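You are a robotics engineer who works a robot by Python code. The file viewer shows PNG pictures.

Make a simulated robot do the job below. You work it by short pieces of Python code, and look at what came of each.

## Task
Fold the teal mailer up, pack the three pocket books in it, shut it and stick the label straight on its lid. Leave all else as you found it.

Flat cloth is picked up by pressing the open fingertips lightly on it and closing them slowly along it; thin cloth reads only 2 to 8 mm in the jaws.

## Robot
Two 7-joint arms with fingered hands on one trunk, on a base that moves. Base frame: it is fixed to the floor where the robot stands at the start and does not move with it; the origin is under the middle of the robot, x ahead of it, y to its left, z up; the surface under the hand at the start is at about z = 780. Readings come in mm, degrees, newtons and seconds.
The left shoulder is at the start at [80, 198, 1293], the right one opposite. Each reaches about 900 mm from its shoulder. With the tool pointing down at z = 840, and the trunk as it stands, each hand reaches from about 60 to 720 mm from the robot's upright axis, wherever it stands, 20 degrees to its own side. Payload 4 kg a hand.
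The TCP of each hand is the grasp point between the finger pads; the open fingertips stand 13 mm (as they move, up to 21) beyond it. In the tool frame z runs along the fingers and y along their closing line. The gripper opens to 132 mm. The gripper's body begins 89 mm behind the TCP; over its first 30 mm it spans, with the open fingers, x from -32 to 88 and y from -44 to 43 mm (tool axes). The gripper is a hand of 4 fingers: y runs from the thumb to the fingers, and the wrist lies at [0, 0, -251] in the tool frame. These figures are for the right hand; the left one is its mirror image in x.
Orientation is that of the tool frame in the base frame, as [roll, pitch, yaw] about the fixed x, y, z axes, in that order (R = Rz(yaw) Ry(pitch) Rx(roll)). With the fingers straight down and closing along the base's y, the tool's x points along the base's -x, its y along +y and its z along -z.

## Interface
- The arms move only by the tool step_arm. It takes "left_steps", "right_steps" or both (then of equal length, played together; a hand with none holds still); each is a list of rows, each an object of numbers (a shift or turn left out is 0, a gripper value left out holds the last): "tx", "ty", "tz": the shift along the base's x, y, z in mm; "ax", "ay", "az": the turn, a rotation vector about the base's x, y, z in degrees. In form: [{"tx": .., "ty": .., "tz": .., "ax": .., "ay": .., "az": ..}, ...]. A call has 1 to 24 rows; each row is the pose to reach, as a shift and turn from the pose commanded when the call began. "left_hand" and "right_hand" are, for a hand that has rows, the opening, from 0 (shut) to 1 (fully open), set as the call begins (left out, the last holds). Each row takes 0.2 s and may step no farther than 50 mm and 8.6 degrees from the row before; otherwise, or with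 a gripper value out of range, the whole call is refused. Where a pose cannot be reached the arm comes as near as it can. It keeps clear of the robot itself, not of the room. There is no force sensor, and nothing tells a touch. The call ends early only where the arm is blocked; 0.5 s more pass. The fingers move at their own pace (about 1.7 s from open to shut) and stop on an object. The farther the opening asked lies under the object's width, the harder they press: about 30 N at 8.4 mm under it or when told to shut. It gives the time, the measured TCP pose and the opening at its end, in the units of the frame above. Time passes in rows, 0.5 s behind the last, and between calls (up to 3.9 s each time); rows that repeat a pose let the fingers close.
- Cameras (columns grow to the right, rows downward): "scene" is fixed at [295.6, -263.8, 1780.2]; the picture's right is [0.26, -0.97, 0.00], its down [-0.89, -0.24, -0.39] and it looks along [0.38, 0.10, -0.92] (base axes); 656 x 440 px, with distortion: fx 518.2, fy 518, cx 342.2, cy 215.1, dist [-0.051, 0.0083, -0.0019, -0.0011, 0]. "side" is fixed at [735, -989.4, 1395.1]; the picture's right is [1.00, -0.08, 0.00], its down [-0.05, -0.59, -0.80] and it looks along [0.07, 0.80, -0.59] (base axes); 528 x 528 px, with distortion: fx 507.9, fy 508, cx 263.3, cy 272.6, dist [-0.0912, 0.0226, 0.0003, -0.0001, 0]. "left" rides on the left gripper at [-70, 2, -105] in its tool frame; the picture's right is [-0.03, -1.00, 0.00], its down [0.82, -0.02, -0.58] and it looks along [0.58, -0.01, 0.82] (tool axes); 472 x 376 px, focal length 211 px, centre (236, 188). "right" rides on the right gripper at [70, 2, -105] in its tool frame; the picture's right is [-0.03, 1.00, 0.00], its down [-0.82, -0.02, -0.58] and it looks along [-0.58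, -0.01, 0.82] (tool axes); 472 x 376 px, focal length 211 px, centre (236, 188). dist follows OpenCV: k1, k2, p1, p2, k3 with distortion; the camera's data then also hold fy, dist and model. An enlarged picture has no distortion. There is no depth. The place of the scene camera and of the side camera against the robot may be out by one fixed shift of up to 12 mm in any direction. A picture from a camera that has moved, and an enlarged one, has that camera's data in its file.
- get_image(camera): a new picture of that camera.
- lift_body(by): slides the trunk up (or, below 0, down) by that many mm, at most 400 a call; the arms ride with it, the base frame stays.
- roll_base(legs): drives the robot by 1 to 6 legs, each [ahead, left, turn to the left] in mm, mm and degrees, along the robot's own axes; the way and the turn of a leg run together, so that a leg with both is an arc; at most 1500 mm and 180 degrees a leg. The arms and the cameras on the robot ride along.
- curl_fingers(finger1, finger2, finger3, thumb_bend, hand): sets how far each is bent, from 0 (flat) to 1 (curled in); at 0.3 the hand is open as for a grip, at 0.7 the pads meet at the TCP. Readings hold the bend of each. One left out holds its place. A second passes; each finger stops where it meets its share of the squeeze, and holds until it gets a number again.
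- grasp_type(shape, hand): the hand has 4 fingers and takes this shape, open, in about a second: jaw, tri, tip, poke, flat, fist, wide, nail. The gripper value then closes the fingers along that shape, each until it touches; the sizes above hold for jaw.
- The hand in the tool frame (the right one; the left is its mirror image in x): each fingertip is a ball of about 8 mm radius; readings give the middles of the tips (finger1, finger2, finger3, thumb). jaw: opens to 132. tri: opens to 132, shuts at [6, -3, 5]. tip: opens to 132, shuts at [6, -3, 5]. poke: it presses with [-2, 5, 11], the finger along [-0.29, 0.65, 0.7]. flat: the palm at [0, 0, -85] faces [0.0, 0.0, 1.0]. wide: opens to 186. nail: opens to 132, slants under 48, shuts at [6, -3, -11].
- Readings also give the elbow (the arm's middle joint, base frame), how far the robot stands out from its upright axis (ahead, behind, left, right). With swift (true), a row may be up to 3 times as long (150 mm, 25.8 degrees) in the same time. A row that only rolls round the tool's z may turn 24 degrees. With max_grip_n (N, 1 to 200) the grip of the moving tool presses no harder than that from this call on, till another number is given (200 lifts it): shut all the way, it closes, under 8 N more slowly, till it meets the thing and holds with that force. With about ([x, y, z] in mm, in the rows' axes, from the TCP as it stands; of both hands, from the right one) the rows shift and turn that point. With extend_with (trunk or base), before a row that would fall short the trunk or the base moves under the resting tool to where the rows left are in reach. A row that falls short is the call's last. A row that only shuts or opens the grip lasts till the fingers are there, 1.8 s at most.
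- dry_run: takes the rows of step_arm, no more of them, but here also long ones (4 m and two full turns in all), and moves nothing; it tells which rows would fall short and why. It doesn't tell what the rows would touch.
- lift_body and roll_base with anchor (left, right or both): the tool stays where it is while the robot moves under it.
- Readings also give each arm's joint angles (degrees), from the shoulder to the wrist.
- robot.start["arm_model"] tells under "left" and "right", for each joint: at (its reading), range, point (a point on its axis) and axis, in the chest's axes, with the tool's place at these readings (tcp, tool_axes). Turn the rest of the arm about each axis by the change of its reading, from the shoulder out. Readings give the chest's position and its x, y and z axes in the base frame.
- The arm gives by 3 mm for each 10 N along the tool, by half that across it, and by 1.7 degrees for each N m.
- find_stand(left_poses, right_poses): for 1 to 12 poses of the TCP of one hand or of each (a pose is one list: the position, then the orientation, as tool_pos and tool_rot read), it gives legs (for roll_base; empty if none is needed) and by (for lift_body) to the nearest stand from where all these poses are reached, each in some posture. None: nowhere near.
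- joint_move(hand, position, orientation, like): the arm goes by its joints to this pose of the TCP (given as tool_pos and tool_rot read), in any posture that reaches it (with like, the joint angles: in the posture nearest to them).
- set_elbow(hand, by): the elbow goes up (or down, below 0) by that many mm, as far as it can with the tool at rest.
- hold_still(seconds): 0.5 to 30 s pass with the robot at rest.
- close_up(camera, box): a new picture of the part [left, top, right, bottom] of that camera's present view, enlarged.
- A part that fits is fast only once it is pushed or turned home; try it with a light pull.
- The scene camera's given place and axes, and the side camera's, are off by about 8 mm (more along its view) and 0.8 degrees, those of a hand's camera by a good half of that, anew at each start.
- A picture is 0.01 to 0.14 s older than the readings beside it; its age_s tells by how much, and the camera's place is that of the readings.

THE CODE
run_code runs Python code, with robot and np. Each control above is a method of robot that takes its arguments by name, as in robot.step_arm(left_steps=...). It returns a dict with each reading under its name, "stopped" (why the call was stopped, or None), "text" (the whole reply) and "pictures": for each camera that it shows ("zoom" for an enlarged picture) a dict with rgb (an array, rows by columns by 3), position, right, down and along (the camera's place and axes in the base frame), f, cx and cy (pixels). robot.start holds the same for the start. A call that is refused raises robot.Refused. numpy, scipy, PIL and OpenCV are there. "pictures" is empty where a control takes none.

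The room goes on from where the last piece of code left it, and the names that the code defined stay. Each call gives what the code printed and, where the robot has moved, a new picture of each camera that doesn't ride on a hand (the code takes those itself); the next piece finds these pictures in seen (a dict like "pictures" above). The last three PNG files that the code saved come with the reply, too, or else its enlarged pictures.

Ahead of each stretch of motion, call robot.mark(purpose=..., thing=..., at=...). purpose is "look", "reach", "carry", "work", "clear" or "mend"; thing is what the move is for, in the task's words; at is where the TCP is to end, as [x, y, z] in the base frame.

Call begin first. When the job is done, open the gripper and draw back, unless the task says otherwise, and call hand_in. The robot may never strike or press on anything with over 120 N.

Request:
begin()

```text
The code runs in /workdir/runs/start0.
time_s: 0.0
left_tool_pos: [347.7, 171.6, 950.4]
left_tool_rot: [179.9, 0.0, 180.0]
left_finger_gap: 131.9
left_shape: jaw
left_bend: [0.3, 0.3, 0.3, 0.3]
left_fingertips: [[-18.1, 74.1, 4.2], [18.2, 73.6, 4.1], [18.2, -74.3, 5.4], [-17.7, -74.1, 4.2]]
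left_joint angles: [-5.6, -59.5, 95.1, 82.1, 107.2, 162.4, -157.2]
left_elbow: [60.9, 199.9, 1092.6]
right_tool_pos: [369.1, -121.9, 948.3]
right_tool_rot: [-180.0, 0.0, 179.9]
right_finger_gap: 132.0
right_shape: jaw
right_bend: [0.3, 0.3, 0.3, 0.3]
right_fingertips: [[18.1, 74.0, 5.2], [-18.5, 73.8, 5.2], [-18.0, -73.8, 4.8], [18.6, -73.5, 5.5]]
right_joint angles: [-14.9, -50.5, 93.9, 74.7, 105.9, 163.9, 30.7]
right_elbow: [93.1, -192.5, 1088.4]
trunk travel left (down, up): [-702.0, 138.0]
robot x, y, heading: [1.7, 0.5, 0.0]
stands out: [443.0, 275.0, 275.0, 297.0]
chest position: [2.4, 0.8, 1292.7]
chest axes: [[1.0, 0.0, -0.0008], [0.0, 1.0, -0.0001], [0.0008, 0.0001, 1.0]]
at 0 s; pictures: scene, side
```

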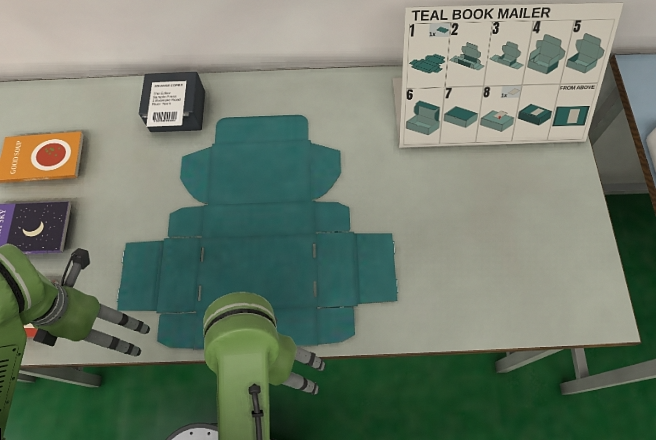

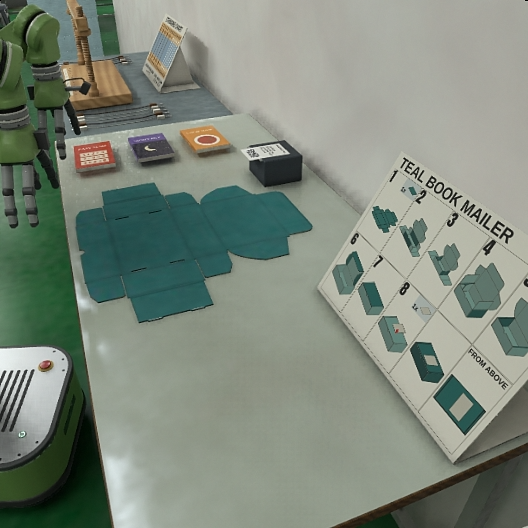

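```python
from PIL import Image
import json
print(robot.start.keys())
print(robot.start['arm_model'])
def save(p,name):
    Image.fromarray(p['rgb']).save(name)
r=robot.close_up(camera='scene',box=[395,0,625,150])
print(r['text'])
z=r['pictures']['zoom']; print(z['rgb'].shape, {k:v for k,v in z.items() if k!='rgb'})
save(z,'card.png')
r=robot.close_up(camera='scene',box=[400,15,520,90]); save(r['pictures']['zoom'],'card1.png')
r=robot.close_up(camera='scene',box=[505,15,625,90]); save(r['pictures']['zoom'],'card2.png')
```

```text
dict_keys(['stopped', 'text', 'time_s', 'left_tool_pos', 'left_tool_rot', 'left_finger_gap', 'left_shape', 'left_bend', 'left_fingertips', 'left_joint angles', 'left_elbow', 'right_tool_pos', 'right_tool_rot', 'right_finger_gap', 'right_shape', 'right_bend', 'right_fingertips', 'right_joint angles', 'right_elbow', 'trunk travel left (down, up)', 'robot x, y, heading', 'stands out', 'chest position', 'chest axes', 'pictures', 'arm_model'])
{'left': {'at': [-5.62, -59.54, 95.11, 82.14, 107.18, 162.43, -157.2], 'range': [[-107.0, 107.0], [-66.0, 124.0], [-26.0, 95.0], [2.0, 147.0], [-164.0, 164.0], [-164.0, 164.0], [-172.0, 172.0]], 'point': [[78.9, 197.4, 100.3], [78.9, 197.4, 0.2], [-65.1, 211.6, -85.0], [61.4, 199.2, -200.6], [164.1, 189.1, -187.0], [346.8, 171.1, -90.3], [346.9, 171.1, -160.3]], 'axis': [[-0.0008, -0.0001, 1.0], [-0.0979, -0.9952, -0.0002], [-0.0979, -0.9952, -0.0002], [-0.0979, -0.9952, -0.0002], [-0.8806, 0.0867, -0.4658], [-0.7989, 0.3356, 0.4991], [-0.0012, 0.0002, 1.0]], 'slides': [False, False, False, False, False, False, False], 'tcp': [347.1, 171.0, -341.7], 'tool_axes': [[-1.0, -0.0001, -0.0012], [-0.0001, 1.0, -0.0002], [0.0012, -0.0002, -1.0]]}, 'right': {'at': [-14.87, -50.51, 93.95, 74.65, 105.86, 163.87, 30.73],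 'range': [[-107.0, 107.0], [-66.0, 124.0], [-26.0, 95.0], [2.0, 147.0], [-164.0, 164.0], [-164.0, 164.0], [-172.0, 172.0]], 'point': [[78.9, -197.6, 100.2], [78.9, -197.6, 0.2], [-46.2, -230.9, -106.7], [90.7, -194.5, -203.8], [190.4, -168.1, -189.5], [367.2, -121.1, -91.6], [367.3, -121.1, -161.6]], 'axis': [[0.0008, 0.0001, -1.0], [0.2566, -0.9665, 0.0001], [0.2566, -0.9665, 0.0001], [0.2566, -0.9665, 0.0001], [0.8522, 0.2263, 0.4717], [0.7453, 0.4426, -0.4986], [0.0016, 0.0009, -1.0]], 'slides': [False, False, False, False, False, False, False], 'tcp': [367.6, -120.9, -343.0], 'tool_axes': [[-1.0, 0.0004, -0.0016], [0.0004, 1.0, 0.0009], [0.0016, 0.0009, -1.0]]}}
2.77 times; it has an f, cx and cy of its own
(444, 656, 3) {'position': array([ 295.6, -263.8, 1780.2]), 'right': array([ 0.2592, -0.9658,  0.    ]), 'down': array([-0.8874, -0.2381, -0.3948]), 'along': array([ 0.3813,  0.1023, -0.9188]), 'f': 1435.6, 'cx': -146.5, 'cy': 616.3, 'age_s': 0.058}
at 0 s; pictures: card.png, card1.png, card2.png
```

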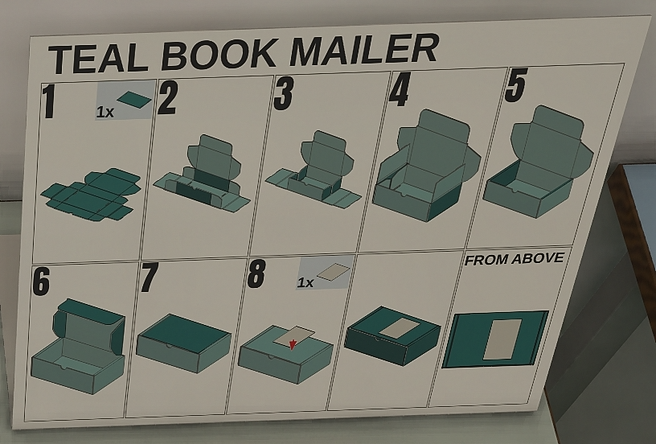

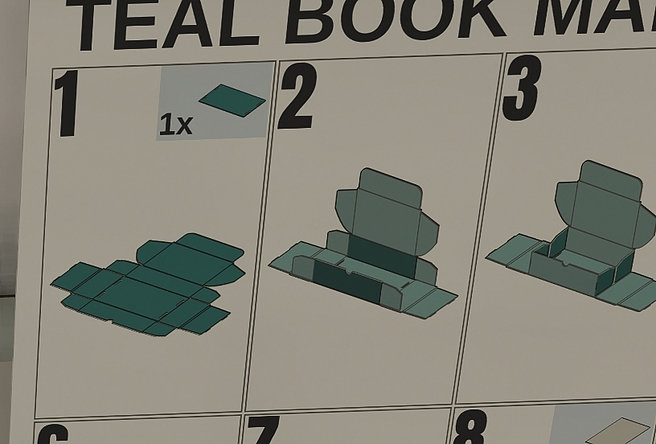

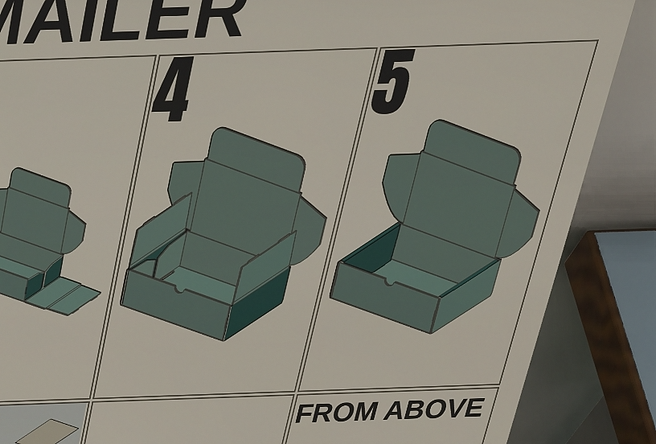

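```python
r=robot.close_up(camera='scene',box=[398,80,508,150]); save(r['pictures']['zoom'],'card1.png')
r=robot.close_up(camera='scene',box=[495,75,605,148]); save(r['pictures']['zoom'],'card2.png')
r=robot.close_up(camera='scene',box=[110,100,410,360]); save(r['pictures']['zoom'],'blank.png')
```

```text
at 0 s; pictures: card1.png, card2.png, blank.png
```

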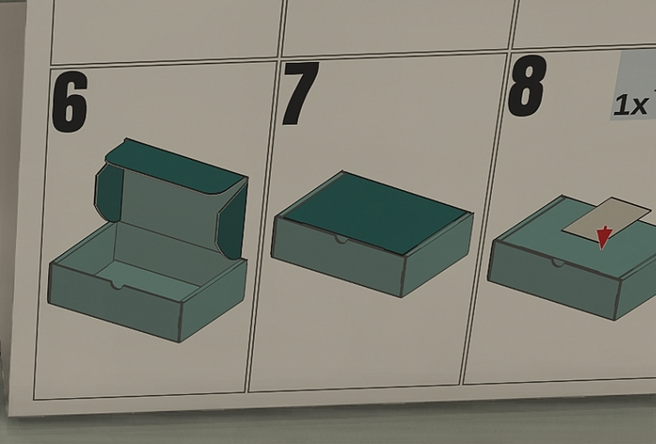

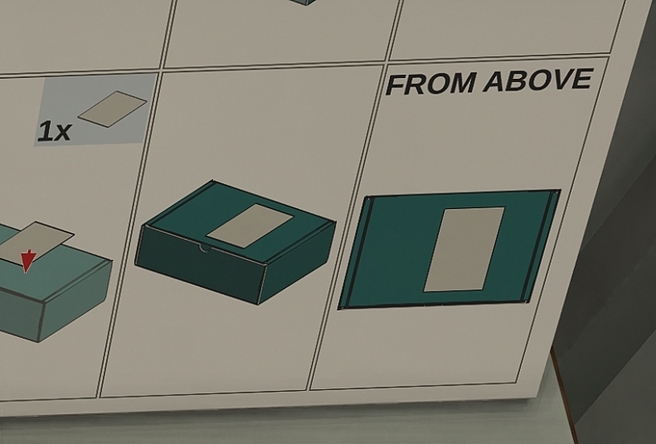

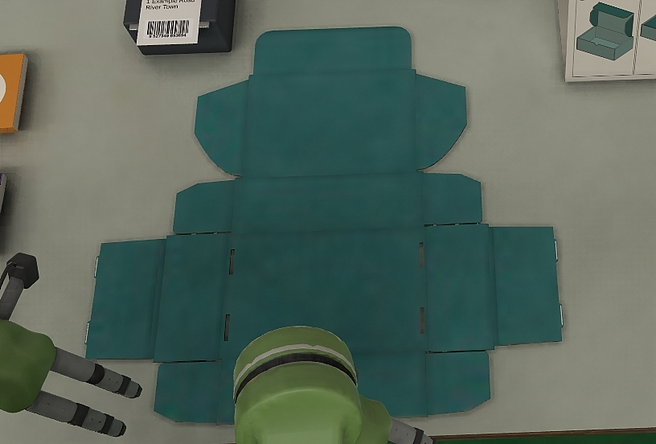

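```python
r=robot.close_up(camera='side',box=[65,130,325,330]); save(r['pictures']['zoom'],'a.png')
r=robot.close_up(camera='side',box=[60,110,310,200]); save(r['pictures']['zoom'],'b.png')
r=robot.close_up(camera='side',box=[225,120,315,200]); save(r['pictures']['zoom'],'c.png')
```

```text
at 0 s; pictures: a.png, b.png, c.png
```

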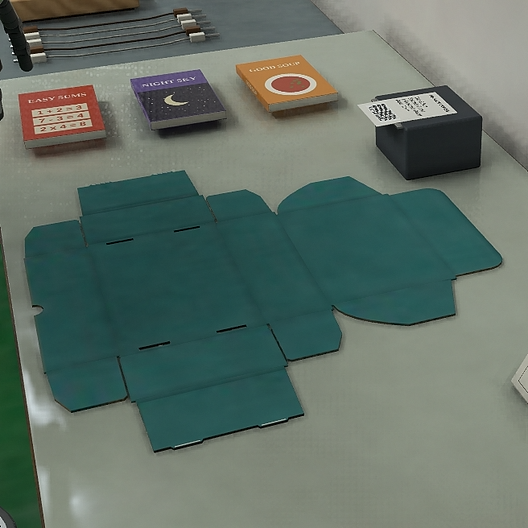

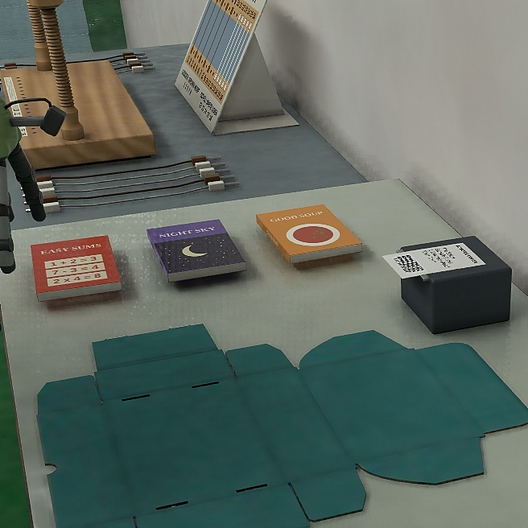

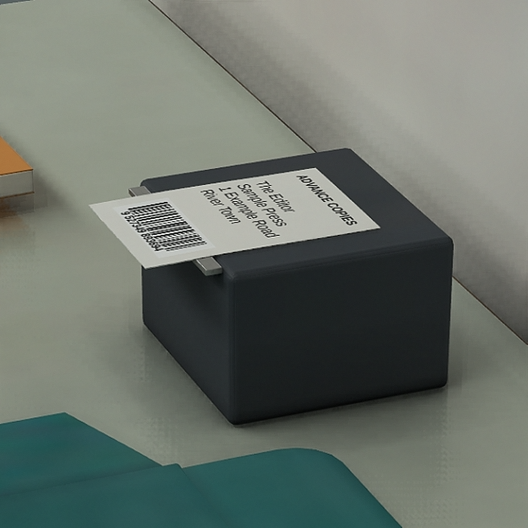

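```python
r=robot.get_image(camera='left'); L0=r['pictures']['left']; save(L0,'a.png'); print({k:v for k,v in L0.items() if k!='rgb'})
r=robot.get_image(camera='right'); R0=r['pictures']['right']; save(R0,'b.png'); print({k:v for k,v in R0.items() if k!='rgb'})
r=robot.close_up(camera='scene',box=[120,62,230,142]); save(r['pictures']['zoom'],'c.png')
```

```text
{'position': array([ 417.8,  171.9, 1056. ]), 'right': array([ 0.0255, -0.9997,  0.0014]), 'down': array([-0.8156, -0.02  ,  0.5782]), 'along': array([-0.5781, -0.016 , -0.8159]), 'f': 210.9, 'cx': 236.0, 'cy': 188.0, 'age_s': 0.048}
{'position': array([ 298.8, -118.7, 1053.3]), 'right': array([2.560e-02, 9.997e-01, 9.000e-04]), 'down': array([ 0.8165, -0.0215,  0.5771]), 'along': array([ 0.5769, -0.014 , -0.8168]), 'f': 210.9, 'cx': 236.0, 'cy': 188.0, 'age_s': 0.021}
at 0 s; pictures: a.png, b.png, c.png
```

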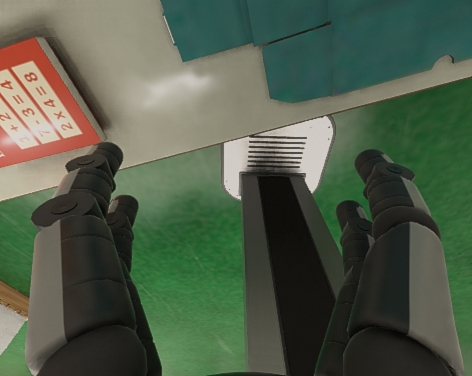

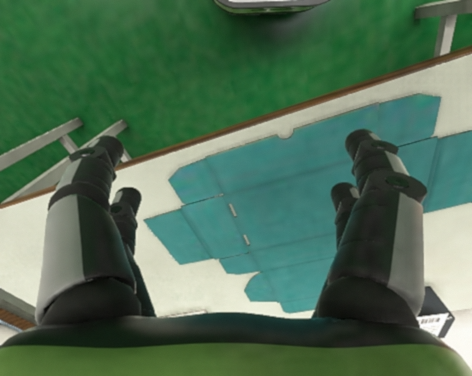

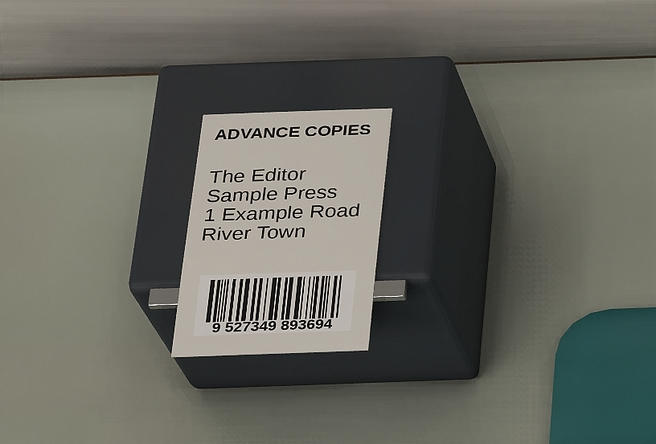

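```python
import cv2
from scipy.spatial.transform import Rotation as Rot
np.set_printoptions(precision=1,suppress=True,linewidth=160)
S0=robot.get_image(camera='scene')['pictures']['scene']; D0=robot.get_image(camera='side')['pictures']['side']
print({k:v for k,v in S0.items() if k!='rgb'}); print({k:v for k,v in D0.items() if k!='rgb'})
def Kof(p):
    return np.array([[p['f'],0,p['cx']],[0,p.get('fy',p['f']),p['cy']],[0,0,1.]]), np.array(p.get('dist',[0,0,0,0,0]),float)
def Rof(p): return np.array([p['right'],p['down'],p['along']],float)
def proj(p,X):
    X=np.asarray(X,float); sh=X.shape[:-1]
    Xc=(X.reshape(-1,3)-p['position'])@Rof(p).T
    K,d=Kof(p)
    x=Xc[:,0]/Xc[:,2]; y=Xc[:,1]/Xc[:,2]; r2=x*x+y*y
    k=1+d[0]*r2+d[1]*r2**2+d[4]*r2**3
    xd=x*k+2*d[2]*x*y+d[3]*(r2+2*x*x); yd=y*k+d[2]*(r2+2*y*y)+2*d[3]*x*y
    uv=np.stack([K[0,0]*xd+K[0,2],K[1,1]*yd+K[1,2]],-1)
    uv[Xc[:,2]<=0]=-1e4
    return uv.reshape(sh+(2,))
def ray(p,uv):
    K,d=Kof(p)
    n=cv2.undistortPoints(np.array([[uv]],float),K,d)[0,0]
    v=Rof(p).T@np.array([n[0],n[1],1.]); return v/np.linalg.norm(v)
def onz(p,uv,z):
    v=ray(p,uv); return p['position']+v*(z-p['position'][2])/v[2]
def tri(obs):
    A=np.zeros((3,3)); b=np.zeros(3)
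    for p,uv in obs:
        v=ray(p,uv); M=np.eye(3)-np.outer(v,v); A+=M; b+=M@p['position']
    X=np.linalg.solve(A,b)
    return X,[np.linalg.norm(np.cross(X-p['position'],ray(p,uv))) for p,uv in obs]
def rect(p,z,x0,x1,y0,y1,s=1.0):
    xs=np.arange(x1,x0,-1/s); ys=np.arange(y1,y0,-1/s)
    XX,YY=np.meshgrid(xs,ys,indexing='ij')
    uv=proj(p,np.stack([XX,YY,np.full_like(XX,z)],-1)).astype(np.float32)
    im=cv2.remap(p['rgb'],uv[...,0],uv[...,1],cv2.INTER_CUBIC)
    for x in range(int(np.ceil(x0/100))*100,int(x1),100):
        r=int((x1-x)*s); cv2.line(im,(0,r),(im.shape[1],r),(255,255,0),1); cv2.putText(im,str(x),(2,r-2),0,0.4,(255,0,0),1)
    for y in range(int(np.ceil(y0/100))*100,int(y1),100):
        c=int((y1-y)*s); cv2.line(im,(c,0),(c,im.shape[0]),(255,255,0),1); cv2.putText(im,str(y),(c+2,12),0,0.4,(255,0,0),1)
    return im
Image.fromarray(rect(S0,782,300,1150,-500,600,0.9)).save('a.png')
Image.fromarray(rect(D0,782,300,1150,-500,600,0.9)).save('b.png')
Image.fromarray(rect(R0,782,300,1150,-500,600,0.9)).save('c.png')
```

```text
{'position': array([ 295.6, -263.8, 1780.2]), 'right': array([ 0.3, -1. ,  0. ]), 'down': array([-0.9, -0.2, -0.4]), 'along': array([ 0.4,  0.1, -0.9]), 'f': 518.2, 'cx': 342.2, 'cy': 215.1, 'fy': 518.0, 'dist': array([-0.1,  0. , -0. , -0. ,  0. ]), 'model': 'radial', 'age_s': 0.058}
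{'position': array([ 735. , -989.4, 1395.1]), 'right': array([ 1. , -0.1,  0. ]), 'down': array([-0. , -0.6, -0.8]), 'along': array([ 0.1,  0.8, -0.6]), 'f': 507.9, 'cx': 263.3, 'cy': 272.6, 'fy': 508.0, 'dist': array([-0.1,  0. ,  0. , -0. ,  0. ]), 'model': 'radial', 'age_s': 0.098}
at 0 s; pictures: a.png, b.png, c.png
```

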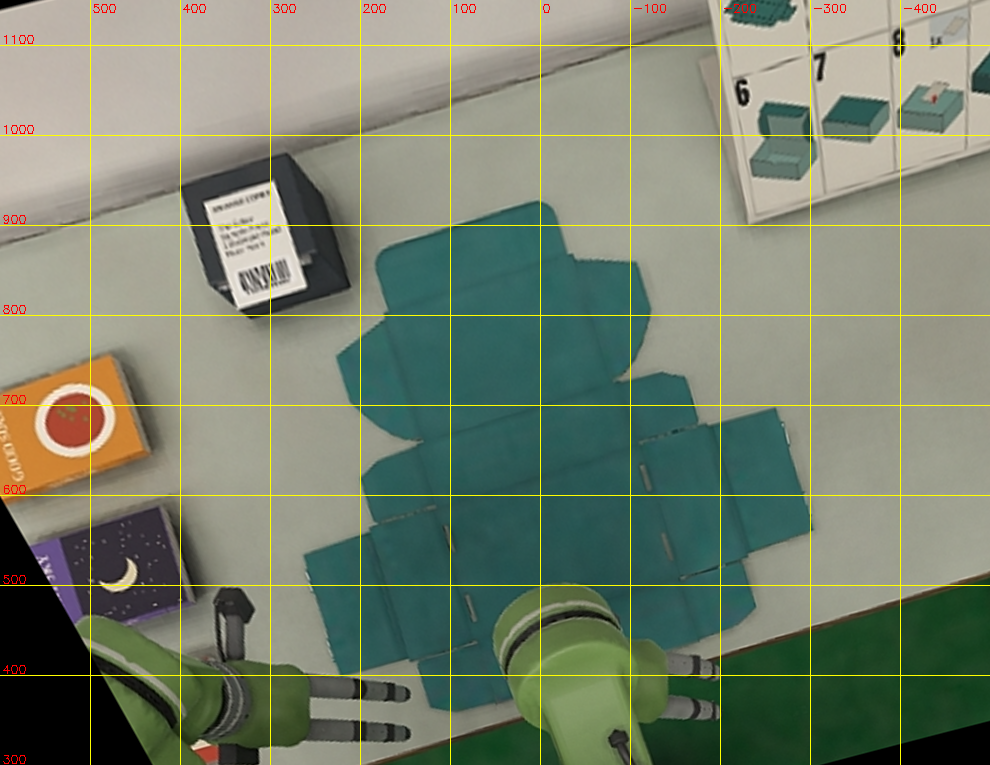

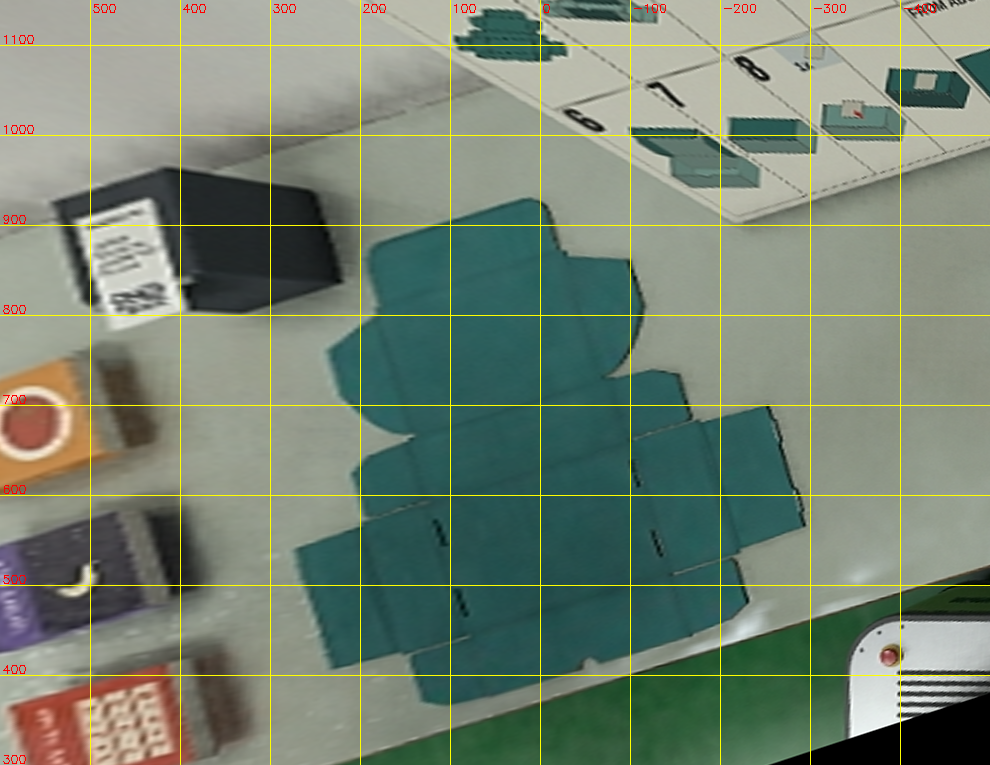

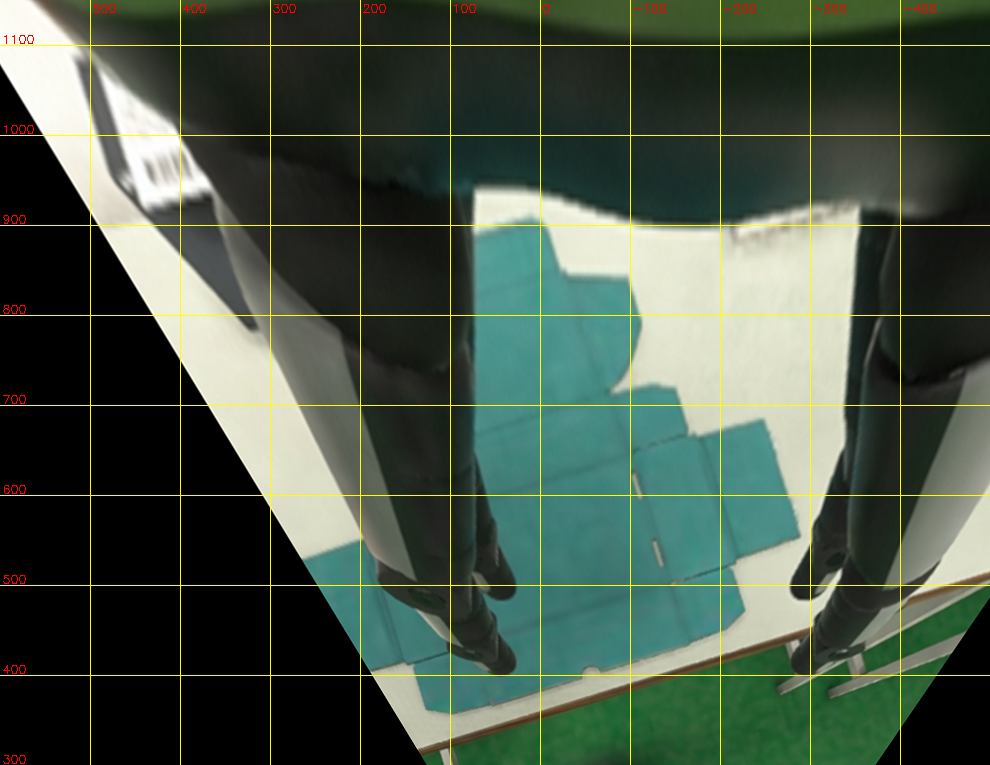

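```python
def cu(cam,box,name=None):
    r=robot.close_up(camera=cam,box=list(box)); z=r['pictures']['zoom']
    if name: save(z,name)
    return z
Z1=cu('side',[120,245,220,345],'a.png')
Z2=cu('side',[65,215,165,315],'b.png')
Z3=cu('side',[195,185,320,290],'c.png')
```

```text
at 0 s; pictures: a.png, b.png, c.png
```

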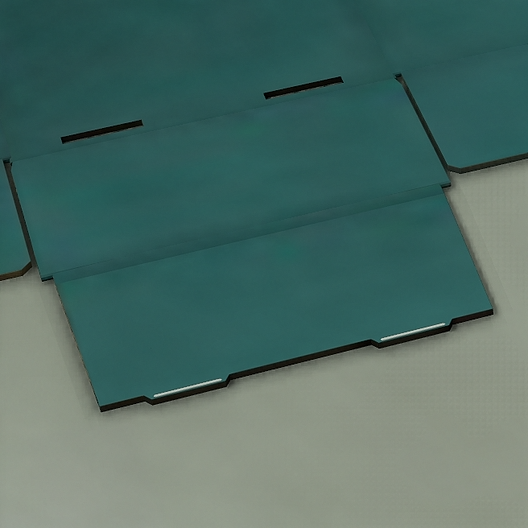

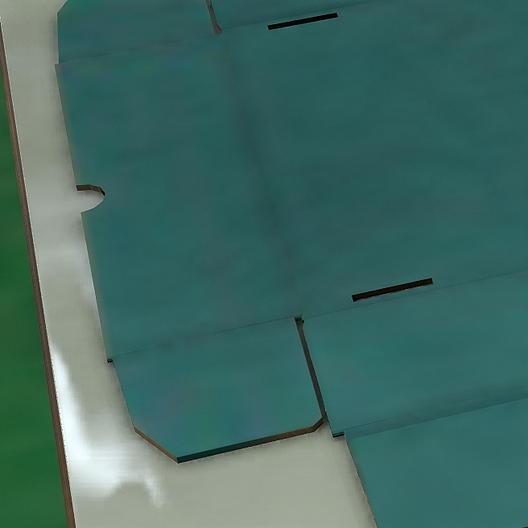

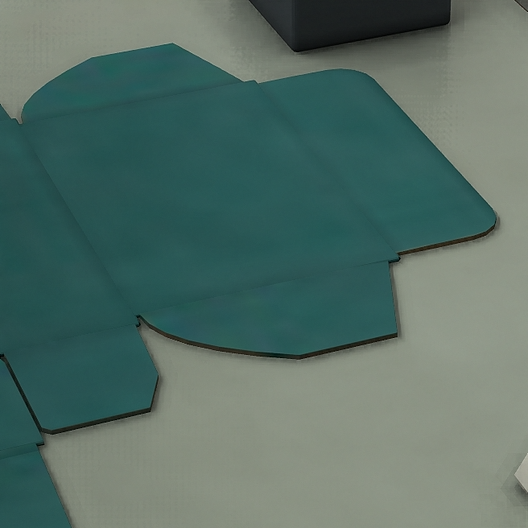

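```python
Z4=cu('side',[65,110,155,200],'a.png')
Z5=cu('side',[150,105,240,195],'b.png')
Z6=cu('side',[70,160,210,240],'c.png')
```

```text
at 0 s; pictures: a.png, b.png, c.png
```

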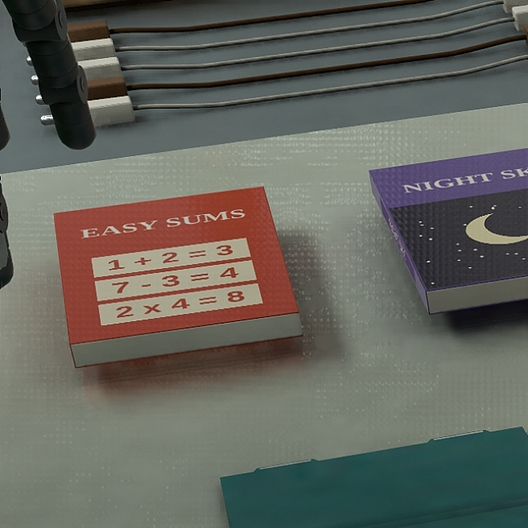

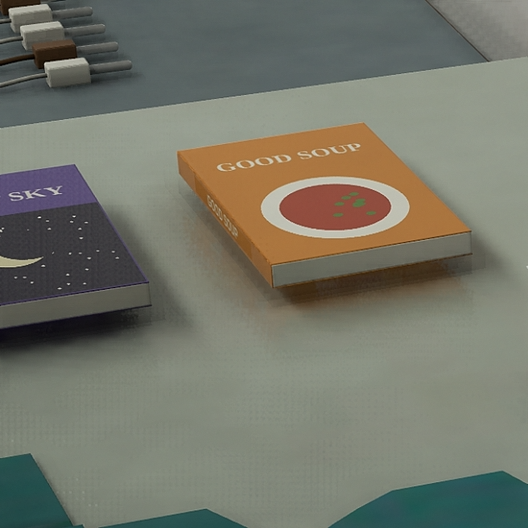

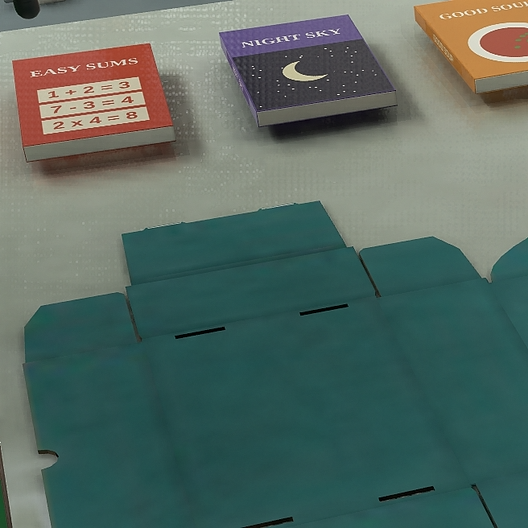

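```python
Z7=cu('scene',[295,220,415,320],'a.png')
Z8=cu('scene',[105,225,225,325],'b.png')
Z9=cu('left',[150,0,350,110],'c.png')
```

```text
at 0 s; pictures: a.png, b.png, c.png
```

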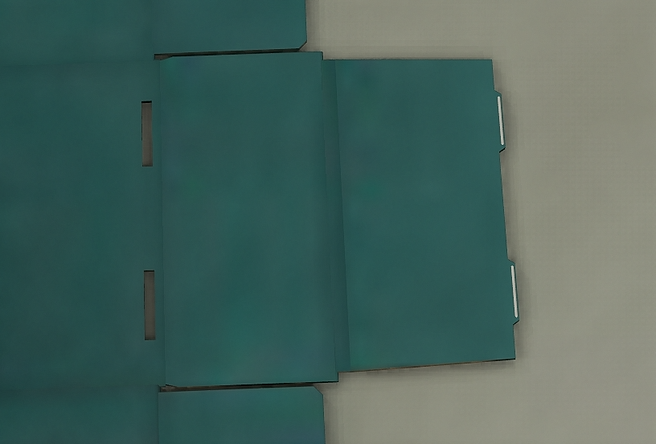

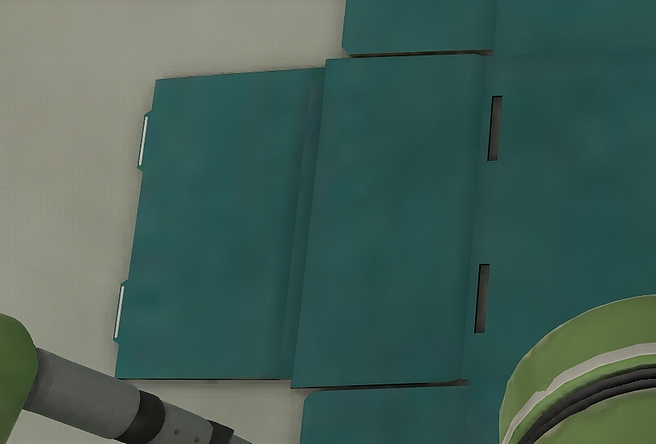

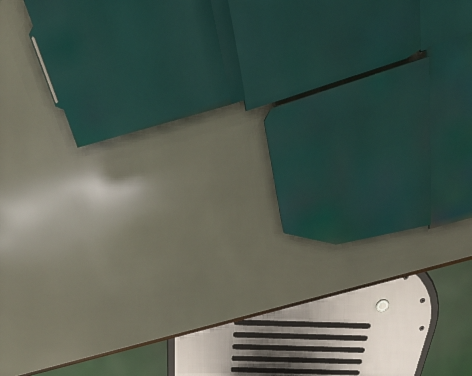

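```python
Z10=cu('right',[135,150,275,270],'a.png')
Z11=cu('right',[210,235,330,325],'b.png')
Z12=cu('right',[330,70,472,220],'c.png')
```

```text
at 0 s; pictures: a.png, b.png, c.png
```

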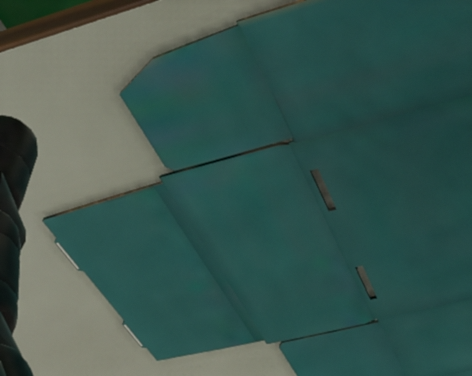

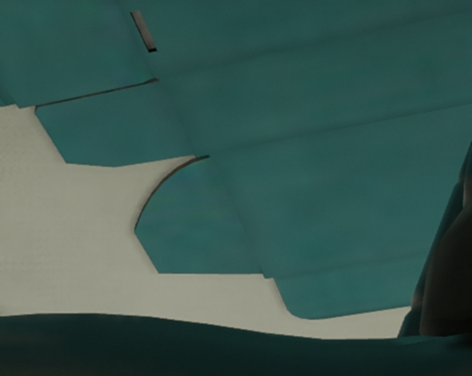

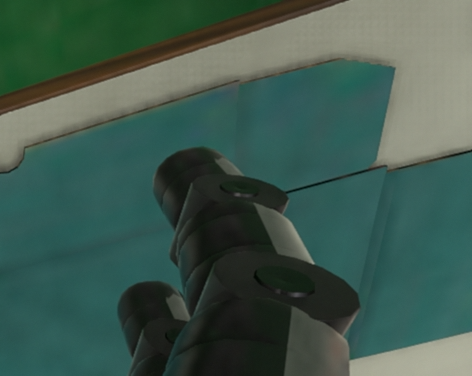

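```python
Z13=cu('scene',[165,105,355,240],'a.png')
Z14=cu('scene',[20,240,220,370],'b.png')
Z15=cu('side',[0,60,170,240],'c.png')
```

```text
at 0 s; pictures: a.png, b.png, c.png
```

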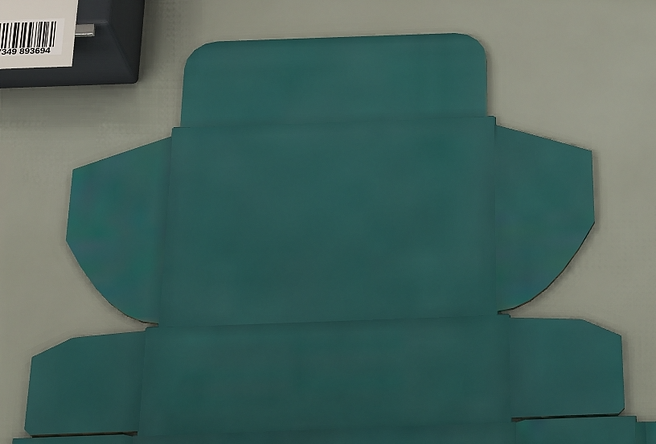

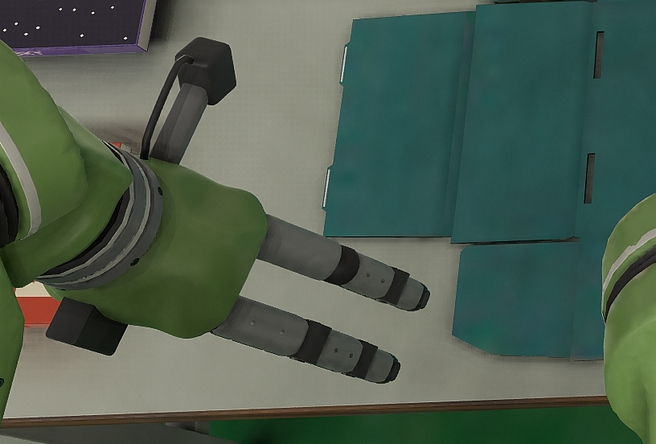

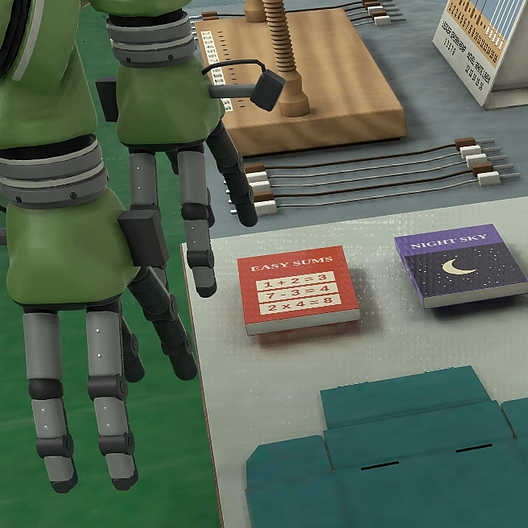

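```python
Z16=cu('scene',[260,300,380,400],'a.png')
Z17=cu('scene',[85,290,205,370],'b.png')
Z18=cu('side',[0,150,90,240],'c.png')
```

```text
at 0 s; pictures: a.png, b.png, c.png
```

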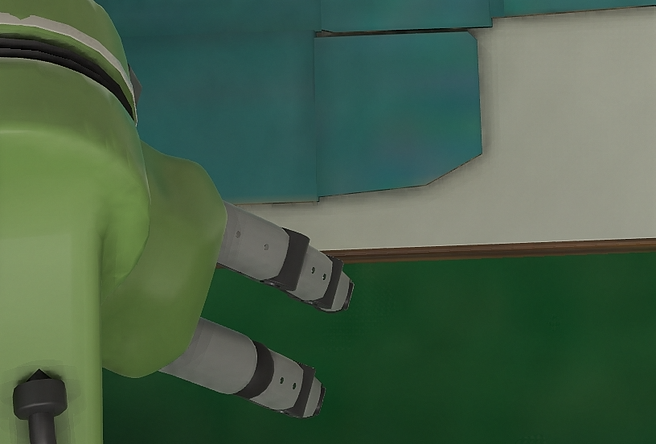

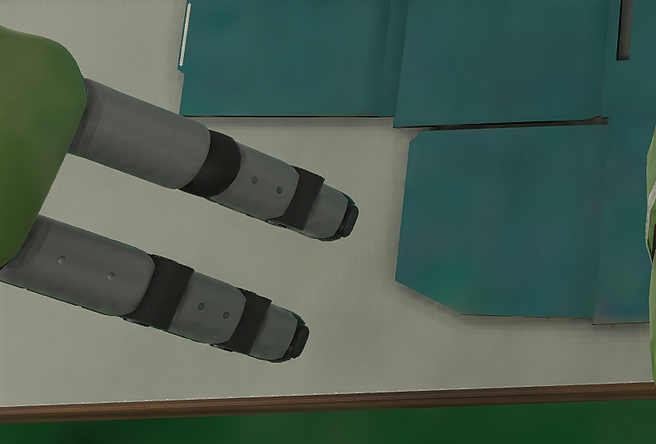

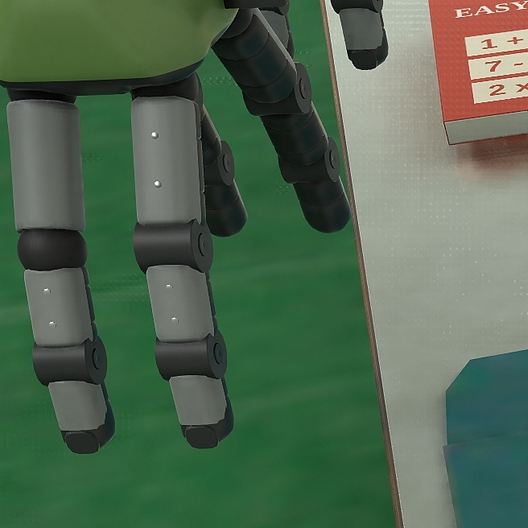

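```python
from scipy.optimize import least_squares
for z in [Z1,Z2,Z3,Z4,Z5,Z6,Z15,Z18,D0]: z['cam']='side'
for z in [Z7,Z8,Z13,Z14,Z16,Z17,S0]: z['cam']='scene'
for z in [Z10,Z11,Z12,R0]: z['cam']='right'
for z in [Z9,L0]: z['cam']='left'
OBS={
'Rin_f':[(Z1,(100,406)),(Z7,(515,359)),(Z10,(43,218))],
'Rin_b':[(Z1,(493,310)),(Z7,(492,59)),(Z10,(157,360))],
'Rout_f':[(Z1,(41,278)),(Z7,(338,381)),(Z10,(160,177)),(Z2,(332,433))],
'Rout_b':[(Z1,(451,182)),(Z7,(322,52)),(Z10,(265,343))],
'Rs1':[(Z1,(61,138)),(Z7,(145,340)),(Z2,(352,296)),(Z10,(317,169))],
'Rs2':[(Z1,(142,120)),(Z7,(144,271)),(Z2,(432,278)),(Z10,(335,208))],
'Rs3':[(Z1,(264,94)),(Z7,(142,166)),(Z10,(362,265))],
'Rs4':[(Z1,(342,77)),(Z7,(141,101)),(Z10,(377,298))],
'RFe_o':[(Z2,(177,457)),(Z16,(482,153)),(Z10,(120,94))],
'RFe_f':[(Z2,(135,426)),(Z16,(425,185)),(Z10,(153,59))],
'F_R':[(Z2,(107,359)),(Z16,(318,201)),(Z10,(237,21))],
'F_L':[(Z2,(56,65)),(Z17,(592,323)),(Z12,(240,81)),(Z9,(429,229)),(Z6,(23,363))],
'LFe_o':[(Z17,(396,280)),(Z12,(394,68)),(Z9,(283,232)),(Z6,(40,305))],
'LFe_f':[(Z17,(463,314)),(Z12,(342,59)),(Z9,(336,244)),(Z6,(25,328))],
'Lin_f':[(Z8,(116,378)),(Z6,(122,234)),(Z9,(78,147)),(Z17,(180,115))],
'Lin_b':[(Z8,(156,79)),(Z6,(319,201)),(Z14,(353,19))],
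'Lout_f':[(Z8,(291,387)),(Z6,(125,287)),(Z9,(246,111)),(Z12,(386,167)),(Z17,(393,126))],
'Lout_b':[(Z8,(327,59)),(Z6,(353,247))],
'Ls1':[(Z8,(485,333)),(Z6,(176,339)),(Z2,(269,29))],
'Ls4':[(Z8,(502,96)),(Z6,(348,308))],
'Rw_far':[(Z13,(591,150)),(Z3,(398,333)),(Z11,(159,273))],
'Rw_mid':[(Z13,(594,223)),(Z3,(298,355)),(Z11,(134,232))],
'Lid_R':[(Z13,(495,116)),(Z3,(400,257)),(Z11,(264,278))],
'Lid_L':[(Z13,(173,127)),(Z3,(254,81))],
'Lw_far':[(Z13,(73,169)),(Z3,(174,43))],
'Lw_mid':[(Z13,(66,240)),(Z3,(93,57))],
'RBe_o':[(Z13,(621,336)),(Z3,(151,407)),(Z11,(66,162))],
'RBe_b':[(Z13,(583,319)),(Z3,(158,374)),(Z11,(116,167))],
'LBe_o':[(Z13,(32,357)),(Z6,(432,236))],
'LBe_b':[(Z13,(73,337)),(Z6,(461,250))],
}
def Rtool(rpy): return Rot.from_euler('xyz',rpy,degrees=True).as_matrix()
st=robot.start
tips0={h:np.array(st[h+'_tool_pos'])+np.array(st[h+'_fingertips'])@Rtool(st[h+'_tool_rot']).T for h in('left','right')}
def drawballs(p,pts,r=8,col=(255,255,0),im=None):
    im=p['rgb'].copy() if im is None else im
    for X in pts:
        uv=proj(p,X); d=(X-p['position'])@p['along']
        if abs(uv[0])<3000 and abs(uv[1])<3000: cv2.circle(im,(int(round(uv[0])),int(round(uv[1]))),max(1,int(r*p['f']/d)),col,1,cv2.LINE_AA)
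    return im
allt=np.vstack([tips0['left'],tips0['right']])
Image.fromarray(np.hstack([drawballs(Z16,allt),drawballs(Z17,allt)])).save('a.png')
Image.fromarray(np.hstack([drawballs(Z18,allt),drawballs(Z15,allt)])).save('b.png')
Image.fromarray(cv2.resize(np.hstack([drawballs(L0,tips0['left']),drawballs(R0,tips0['right'])]),None,fx=1.5,fy=1.5)).save('c.png')
for k,o in OBS.items():
    X,e=tri(o); print(k,X,np.array(e))
```

```text
Rin_f [ 563.1 -296.9  777.7] [6.2 8.1 5.6]
Rin_b [ 699.3 -255.6  777.7] [5.3 7.5 5.7]
Rout_f [ 533.8 -222.9  779.4] [4.  8.8 5.7 4.2]
Rout_b [ 682.5 -178.2  777.7] [5.8 7.  5.2]
Rs1 [ 529.8 -136.1  779.7] [4.1 8.  4.1 5.1]
Rs2 [ 560.  -126.7  779.3] [4.4 7.9 4.5 5.6]
Rs3 [ 606.6 -112.4  777.7] [5.4 6.8 4.9]
Rs4 [ 637.3 -103.   777.7] [5.5 6.9 4.9]
RFe_o [ 478.  -233.5  778.6] [5.9 7.8 4.9]
RFe_f [ 458.5 -213.1  778.3] [6.  7.6 4.6]
F_R [ 439.6 -170.2  778.3] [5.9 7.3 4.6]
F_L [370.1  54.2 781.6] [6.8 6.2 3.8 7.5 6.8]
LFe_o [364.4 127.1 781.6] [5.5 2.  5.4 8. ]
LFe_f [359.6  99.2 781.3] [5.3 2.4 5.7 8.6]
Lin_f [400.  226.5 779.4] [4.4 8.6 6.9 4. ]
Lin_b [536.6 264.5 781.6] [3.2 6.2 3. ]
Lout_f [415.6 149.2 779.5] [4.1 8.2 5.3 3.2 3.8]
Lout_b [568.1 191.2 782.2] [4.7 4.7]
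Ls1 [466.2  72.  784.3] [7.1 3.5 3.7]
Ls4 [571.7 104.6 782.8] [4.5 4.5]
Rw_far [862.2 -99.7 777.3] [7.1 4.8 5.7]
Rw_mid [ 809.1 -116.2  777.9] [7.3 5.1 5.6]
Lid_R [871.4 -29.  777.3] [7.  5.5 5.7]
Lid_L [805.9 173.6 783.2] [3.4 3.4]
Lw_far [758.5 227.7 783.1] [4.3 4.3]
Lw_mid [707.3 211.9 783.3] [4.7 4.7]
RBe_o [ 733.9 -154.6  777.6] [7.3 5.7 5.5]
RBe_b [ 738.7 -126.9  777.9] [8.  5.1 6.1]
LBe_o [622.5 200.9 783.4] [4.5 4.5]
LBe_b [643.1 181.6 781.7] [4.5 4.5]
at 0 s; pictures: a.png, b.png, c.png
```

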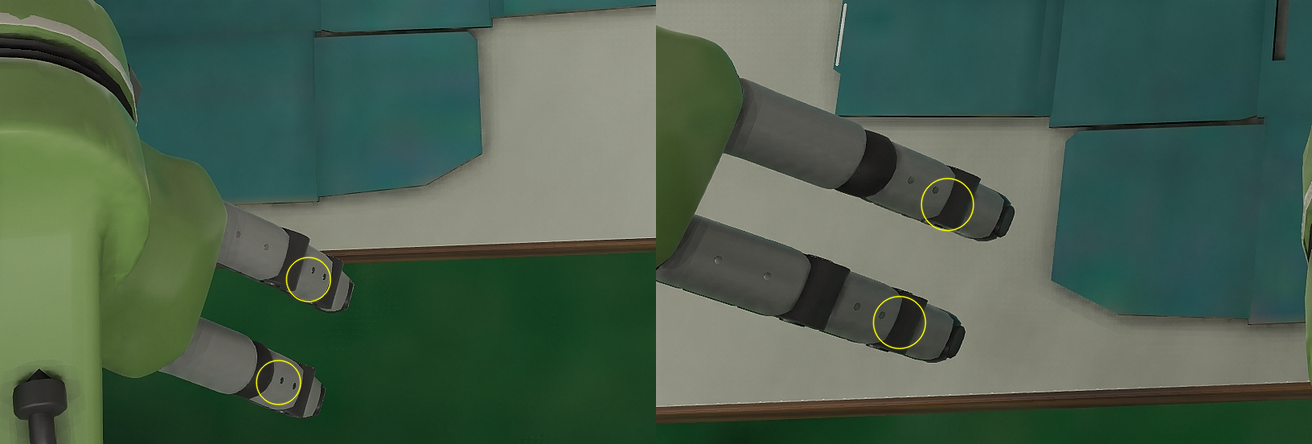

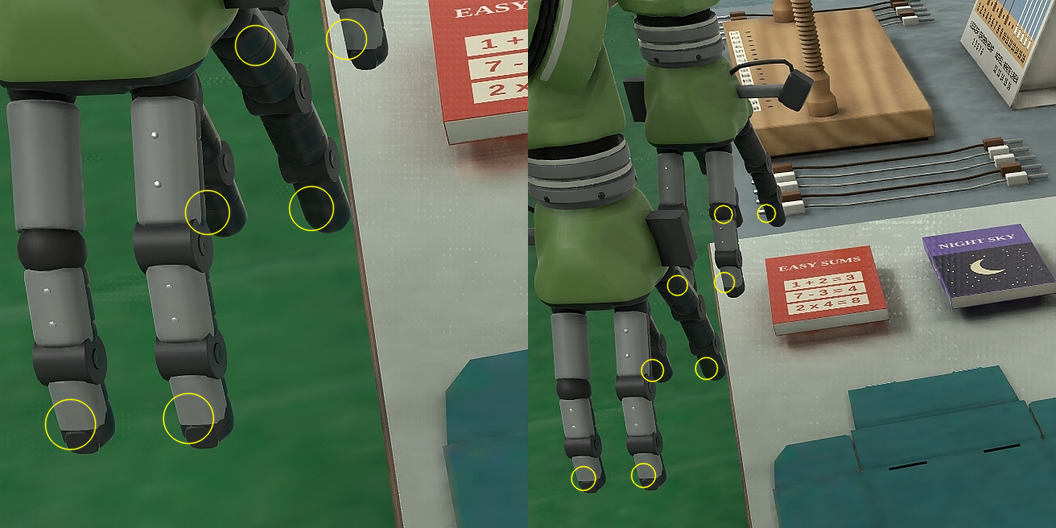

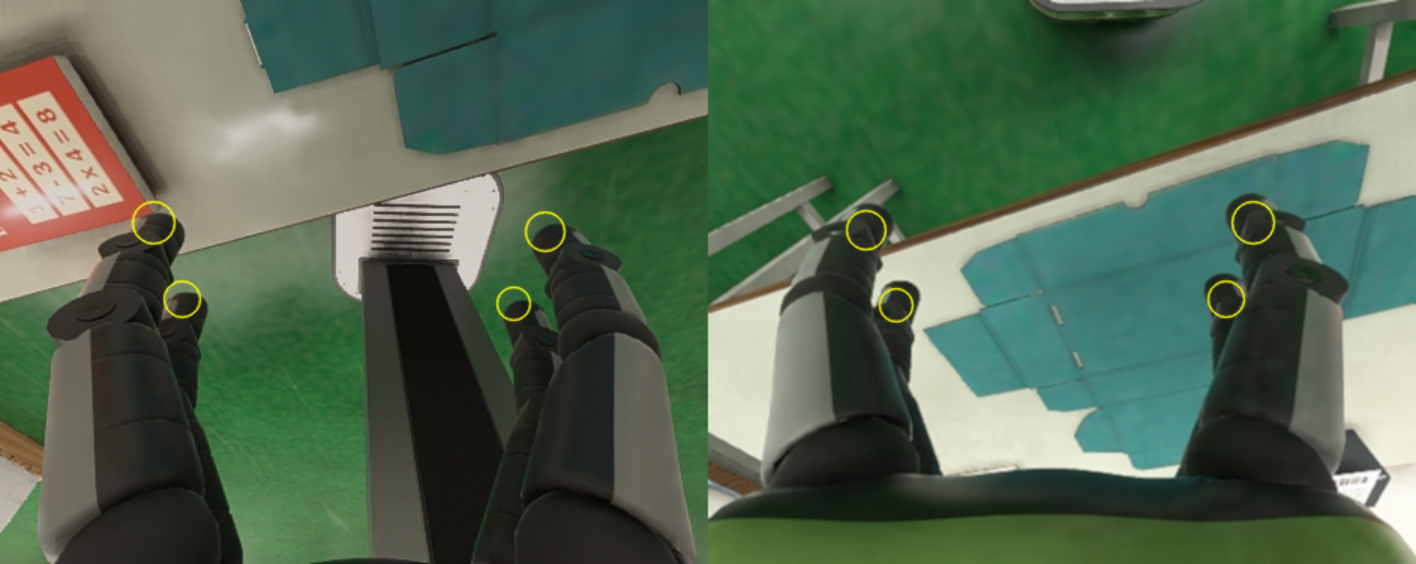

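```python
Za=cu('left',[60,120,180,240]); Zb=cu('left',[310,120,430,240]); Zc=cu('right',[60,120,180,240]); Zd=cu('right',[310,110,430,230])
Za['cam']=Zb['cam']='left'; Zc['cam']=Zd['cam']='right'
Image.fromarray(np.hstack([drawballs(Za,tips0['left']),drawballs(Zb,tips0['left'])])).save('a.png')
Image.fromarray(np.hstack([drawballs(Zc,tips0['right']),drawballs(Zd,tips0['right'])])).save('b.png')
for z,h in((Za,'left'),(Zb,'left'),(Zc,'right'),(Zd,'right')): print(proj(z,tips0[h]))
for z in (Z16,Z17,Z18): print(proj(z,allt))
```

```text
[[179.4  87.6]
 [240.4 247.2]
 [933.1 255.9]
 [996.9 107.7]]
[[-604.    87.6]
 [-543.   247.2]
 [ 149.7  255.9]
 [ 213.5  107.7]]
[[998.8  89. ]
 [941.9 248.4]
 [250.3 261.1]
 [187.9 103.9]]
[[ 215.4  120.3]
 [ 158.5  279.7]
 [-533.1  292.4]
 [-595.5  135.2]]
[[-843.6   18.2]
 [-889.2  112.7]
 [-515.7  220. ]
 [-476.6  122.7]
 [-115.3  268.4]
 [ -79.5  168.8]
 [ 308.2  278.9]
 [ 278.3  382.4]]
[[-154.9   76.5]
 [-210.4  191.3]
 [ 243.4  321.7]
 [ 290.9  203.5]
 [ 729.9  380.5]
 [ 773.4  259.5]
 [1244.4  393.3]
 [1208.1  519.1]]
[[430.2 -96.7]
 [345.6 -94.1]
 [254.5  44.9]
 [346.3  38.9]
 [206.6 211.6]
 [311.4 208.1]
 [188.2 417.7]
 [ 69.7 423.9]]
at 0 s; pictures: a.png, b.png
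```

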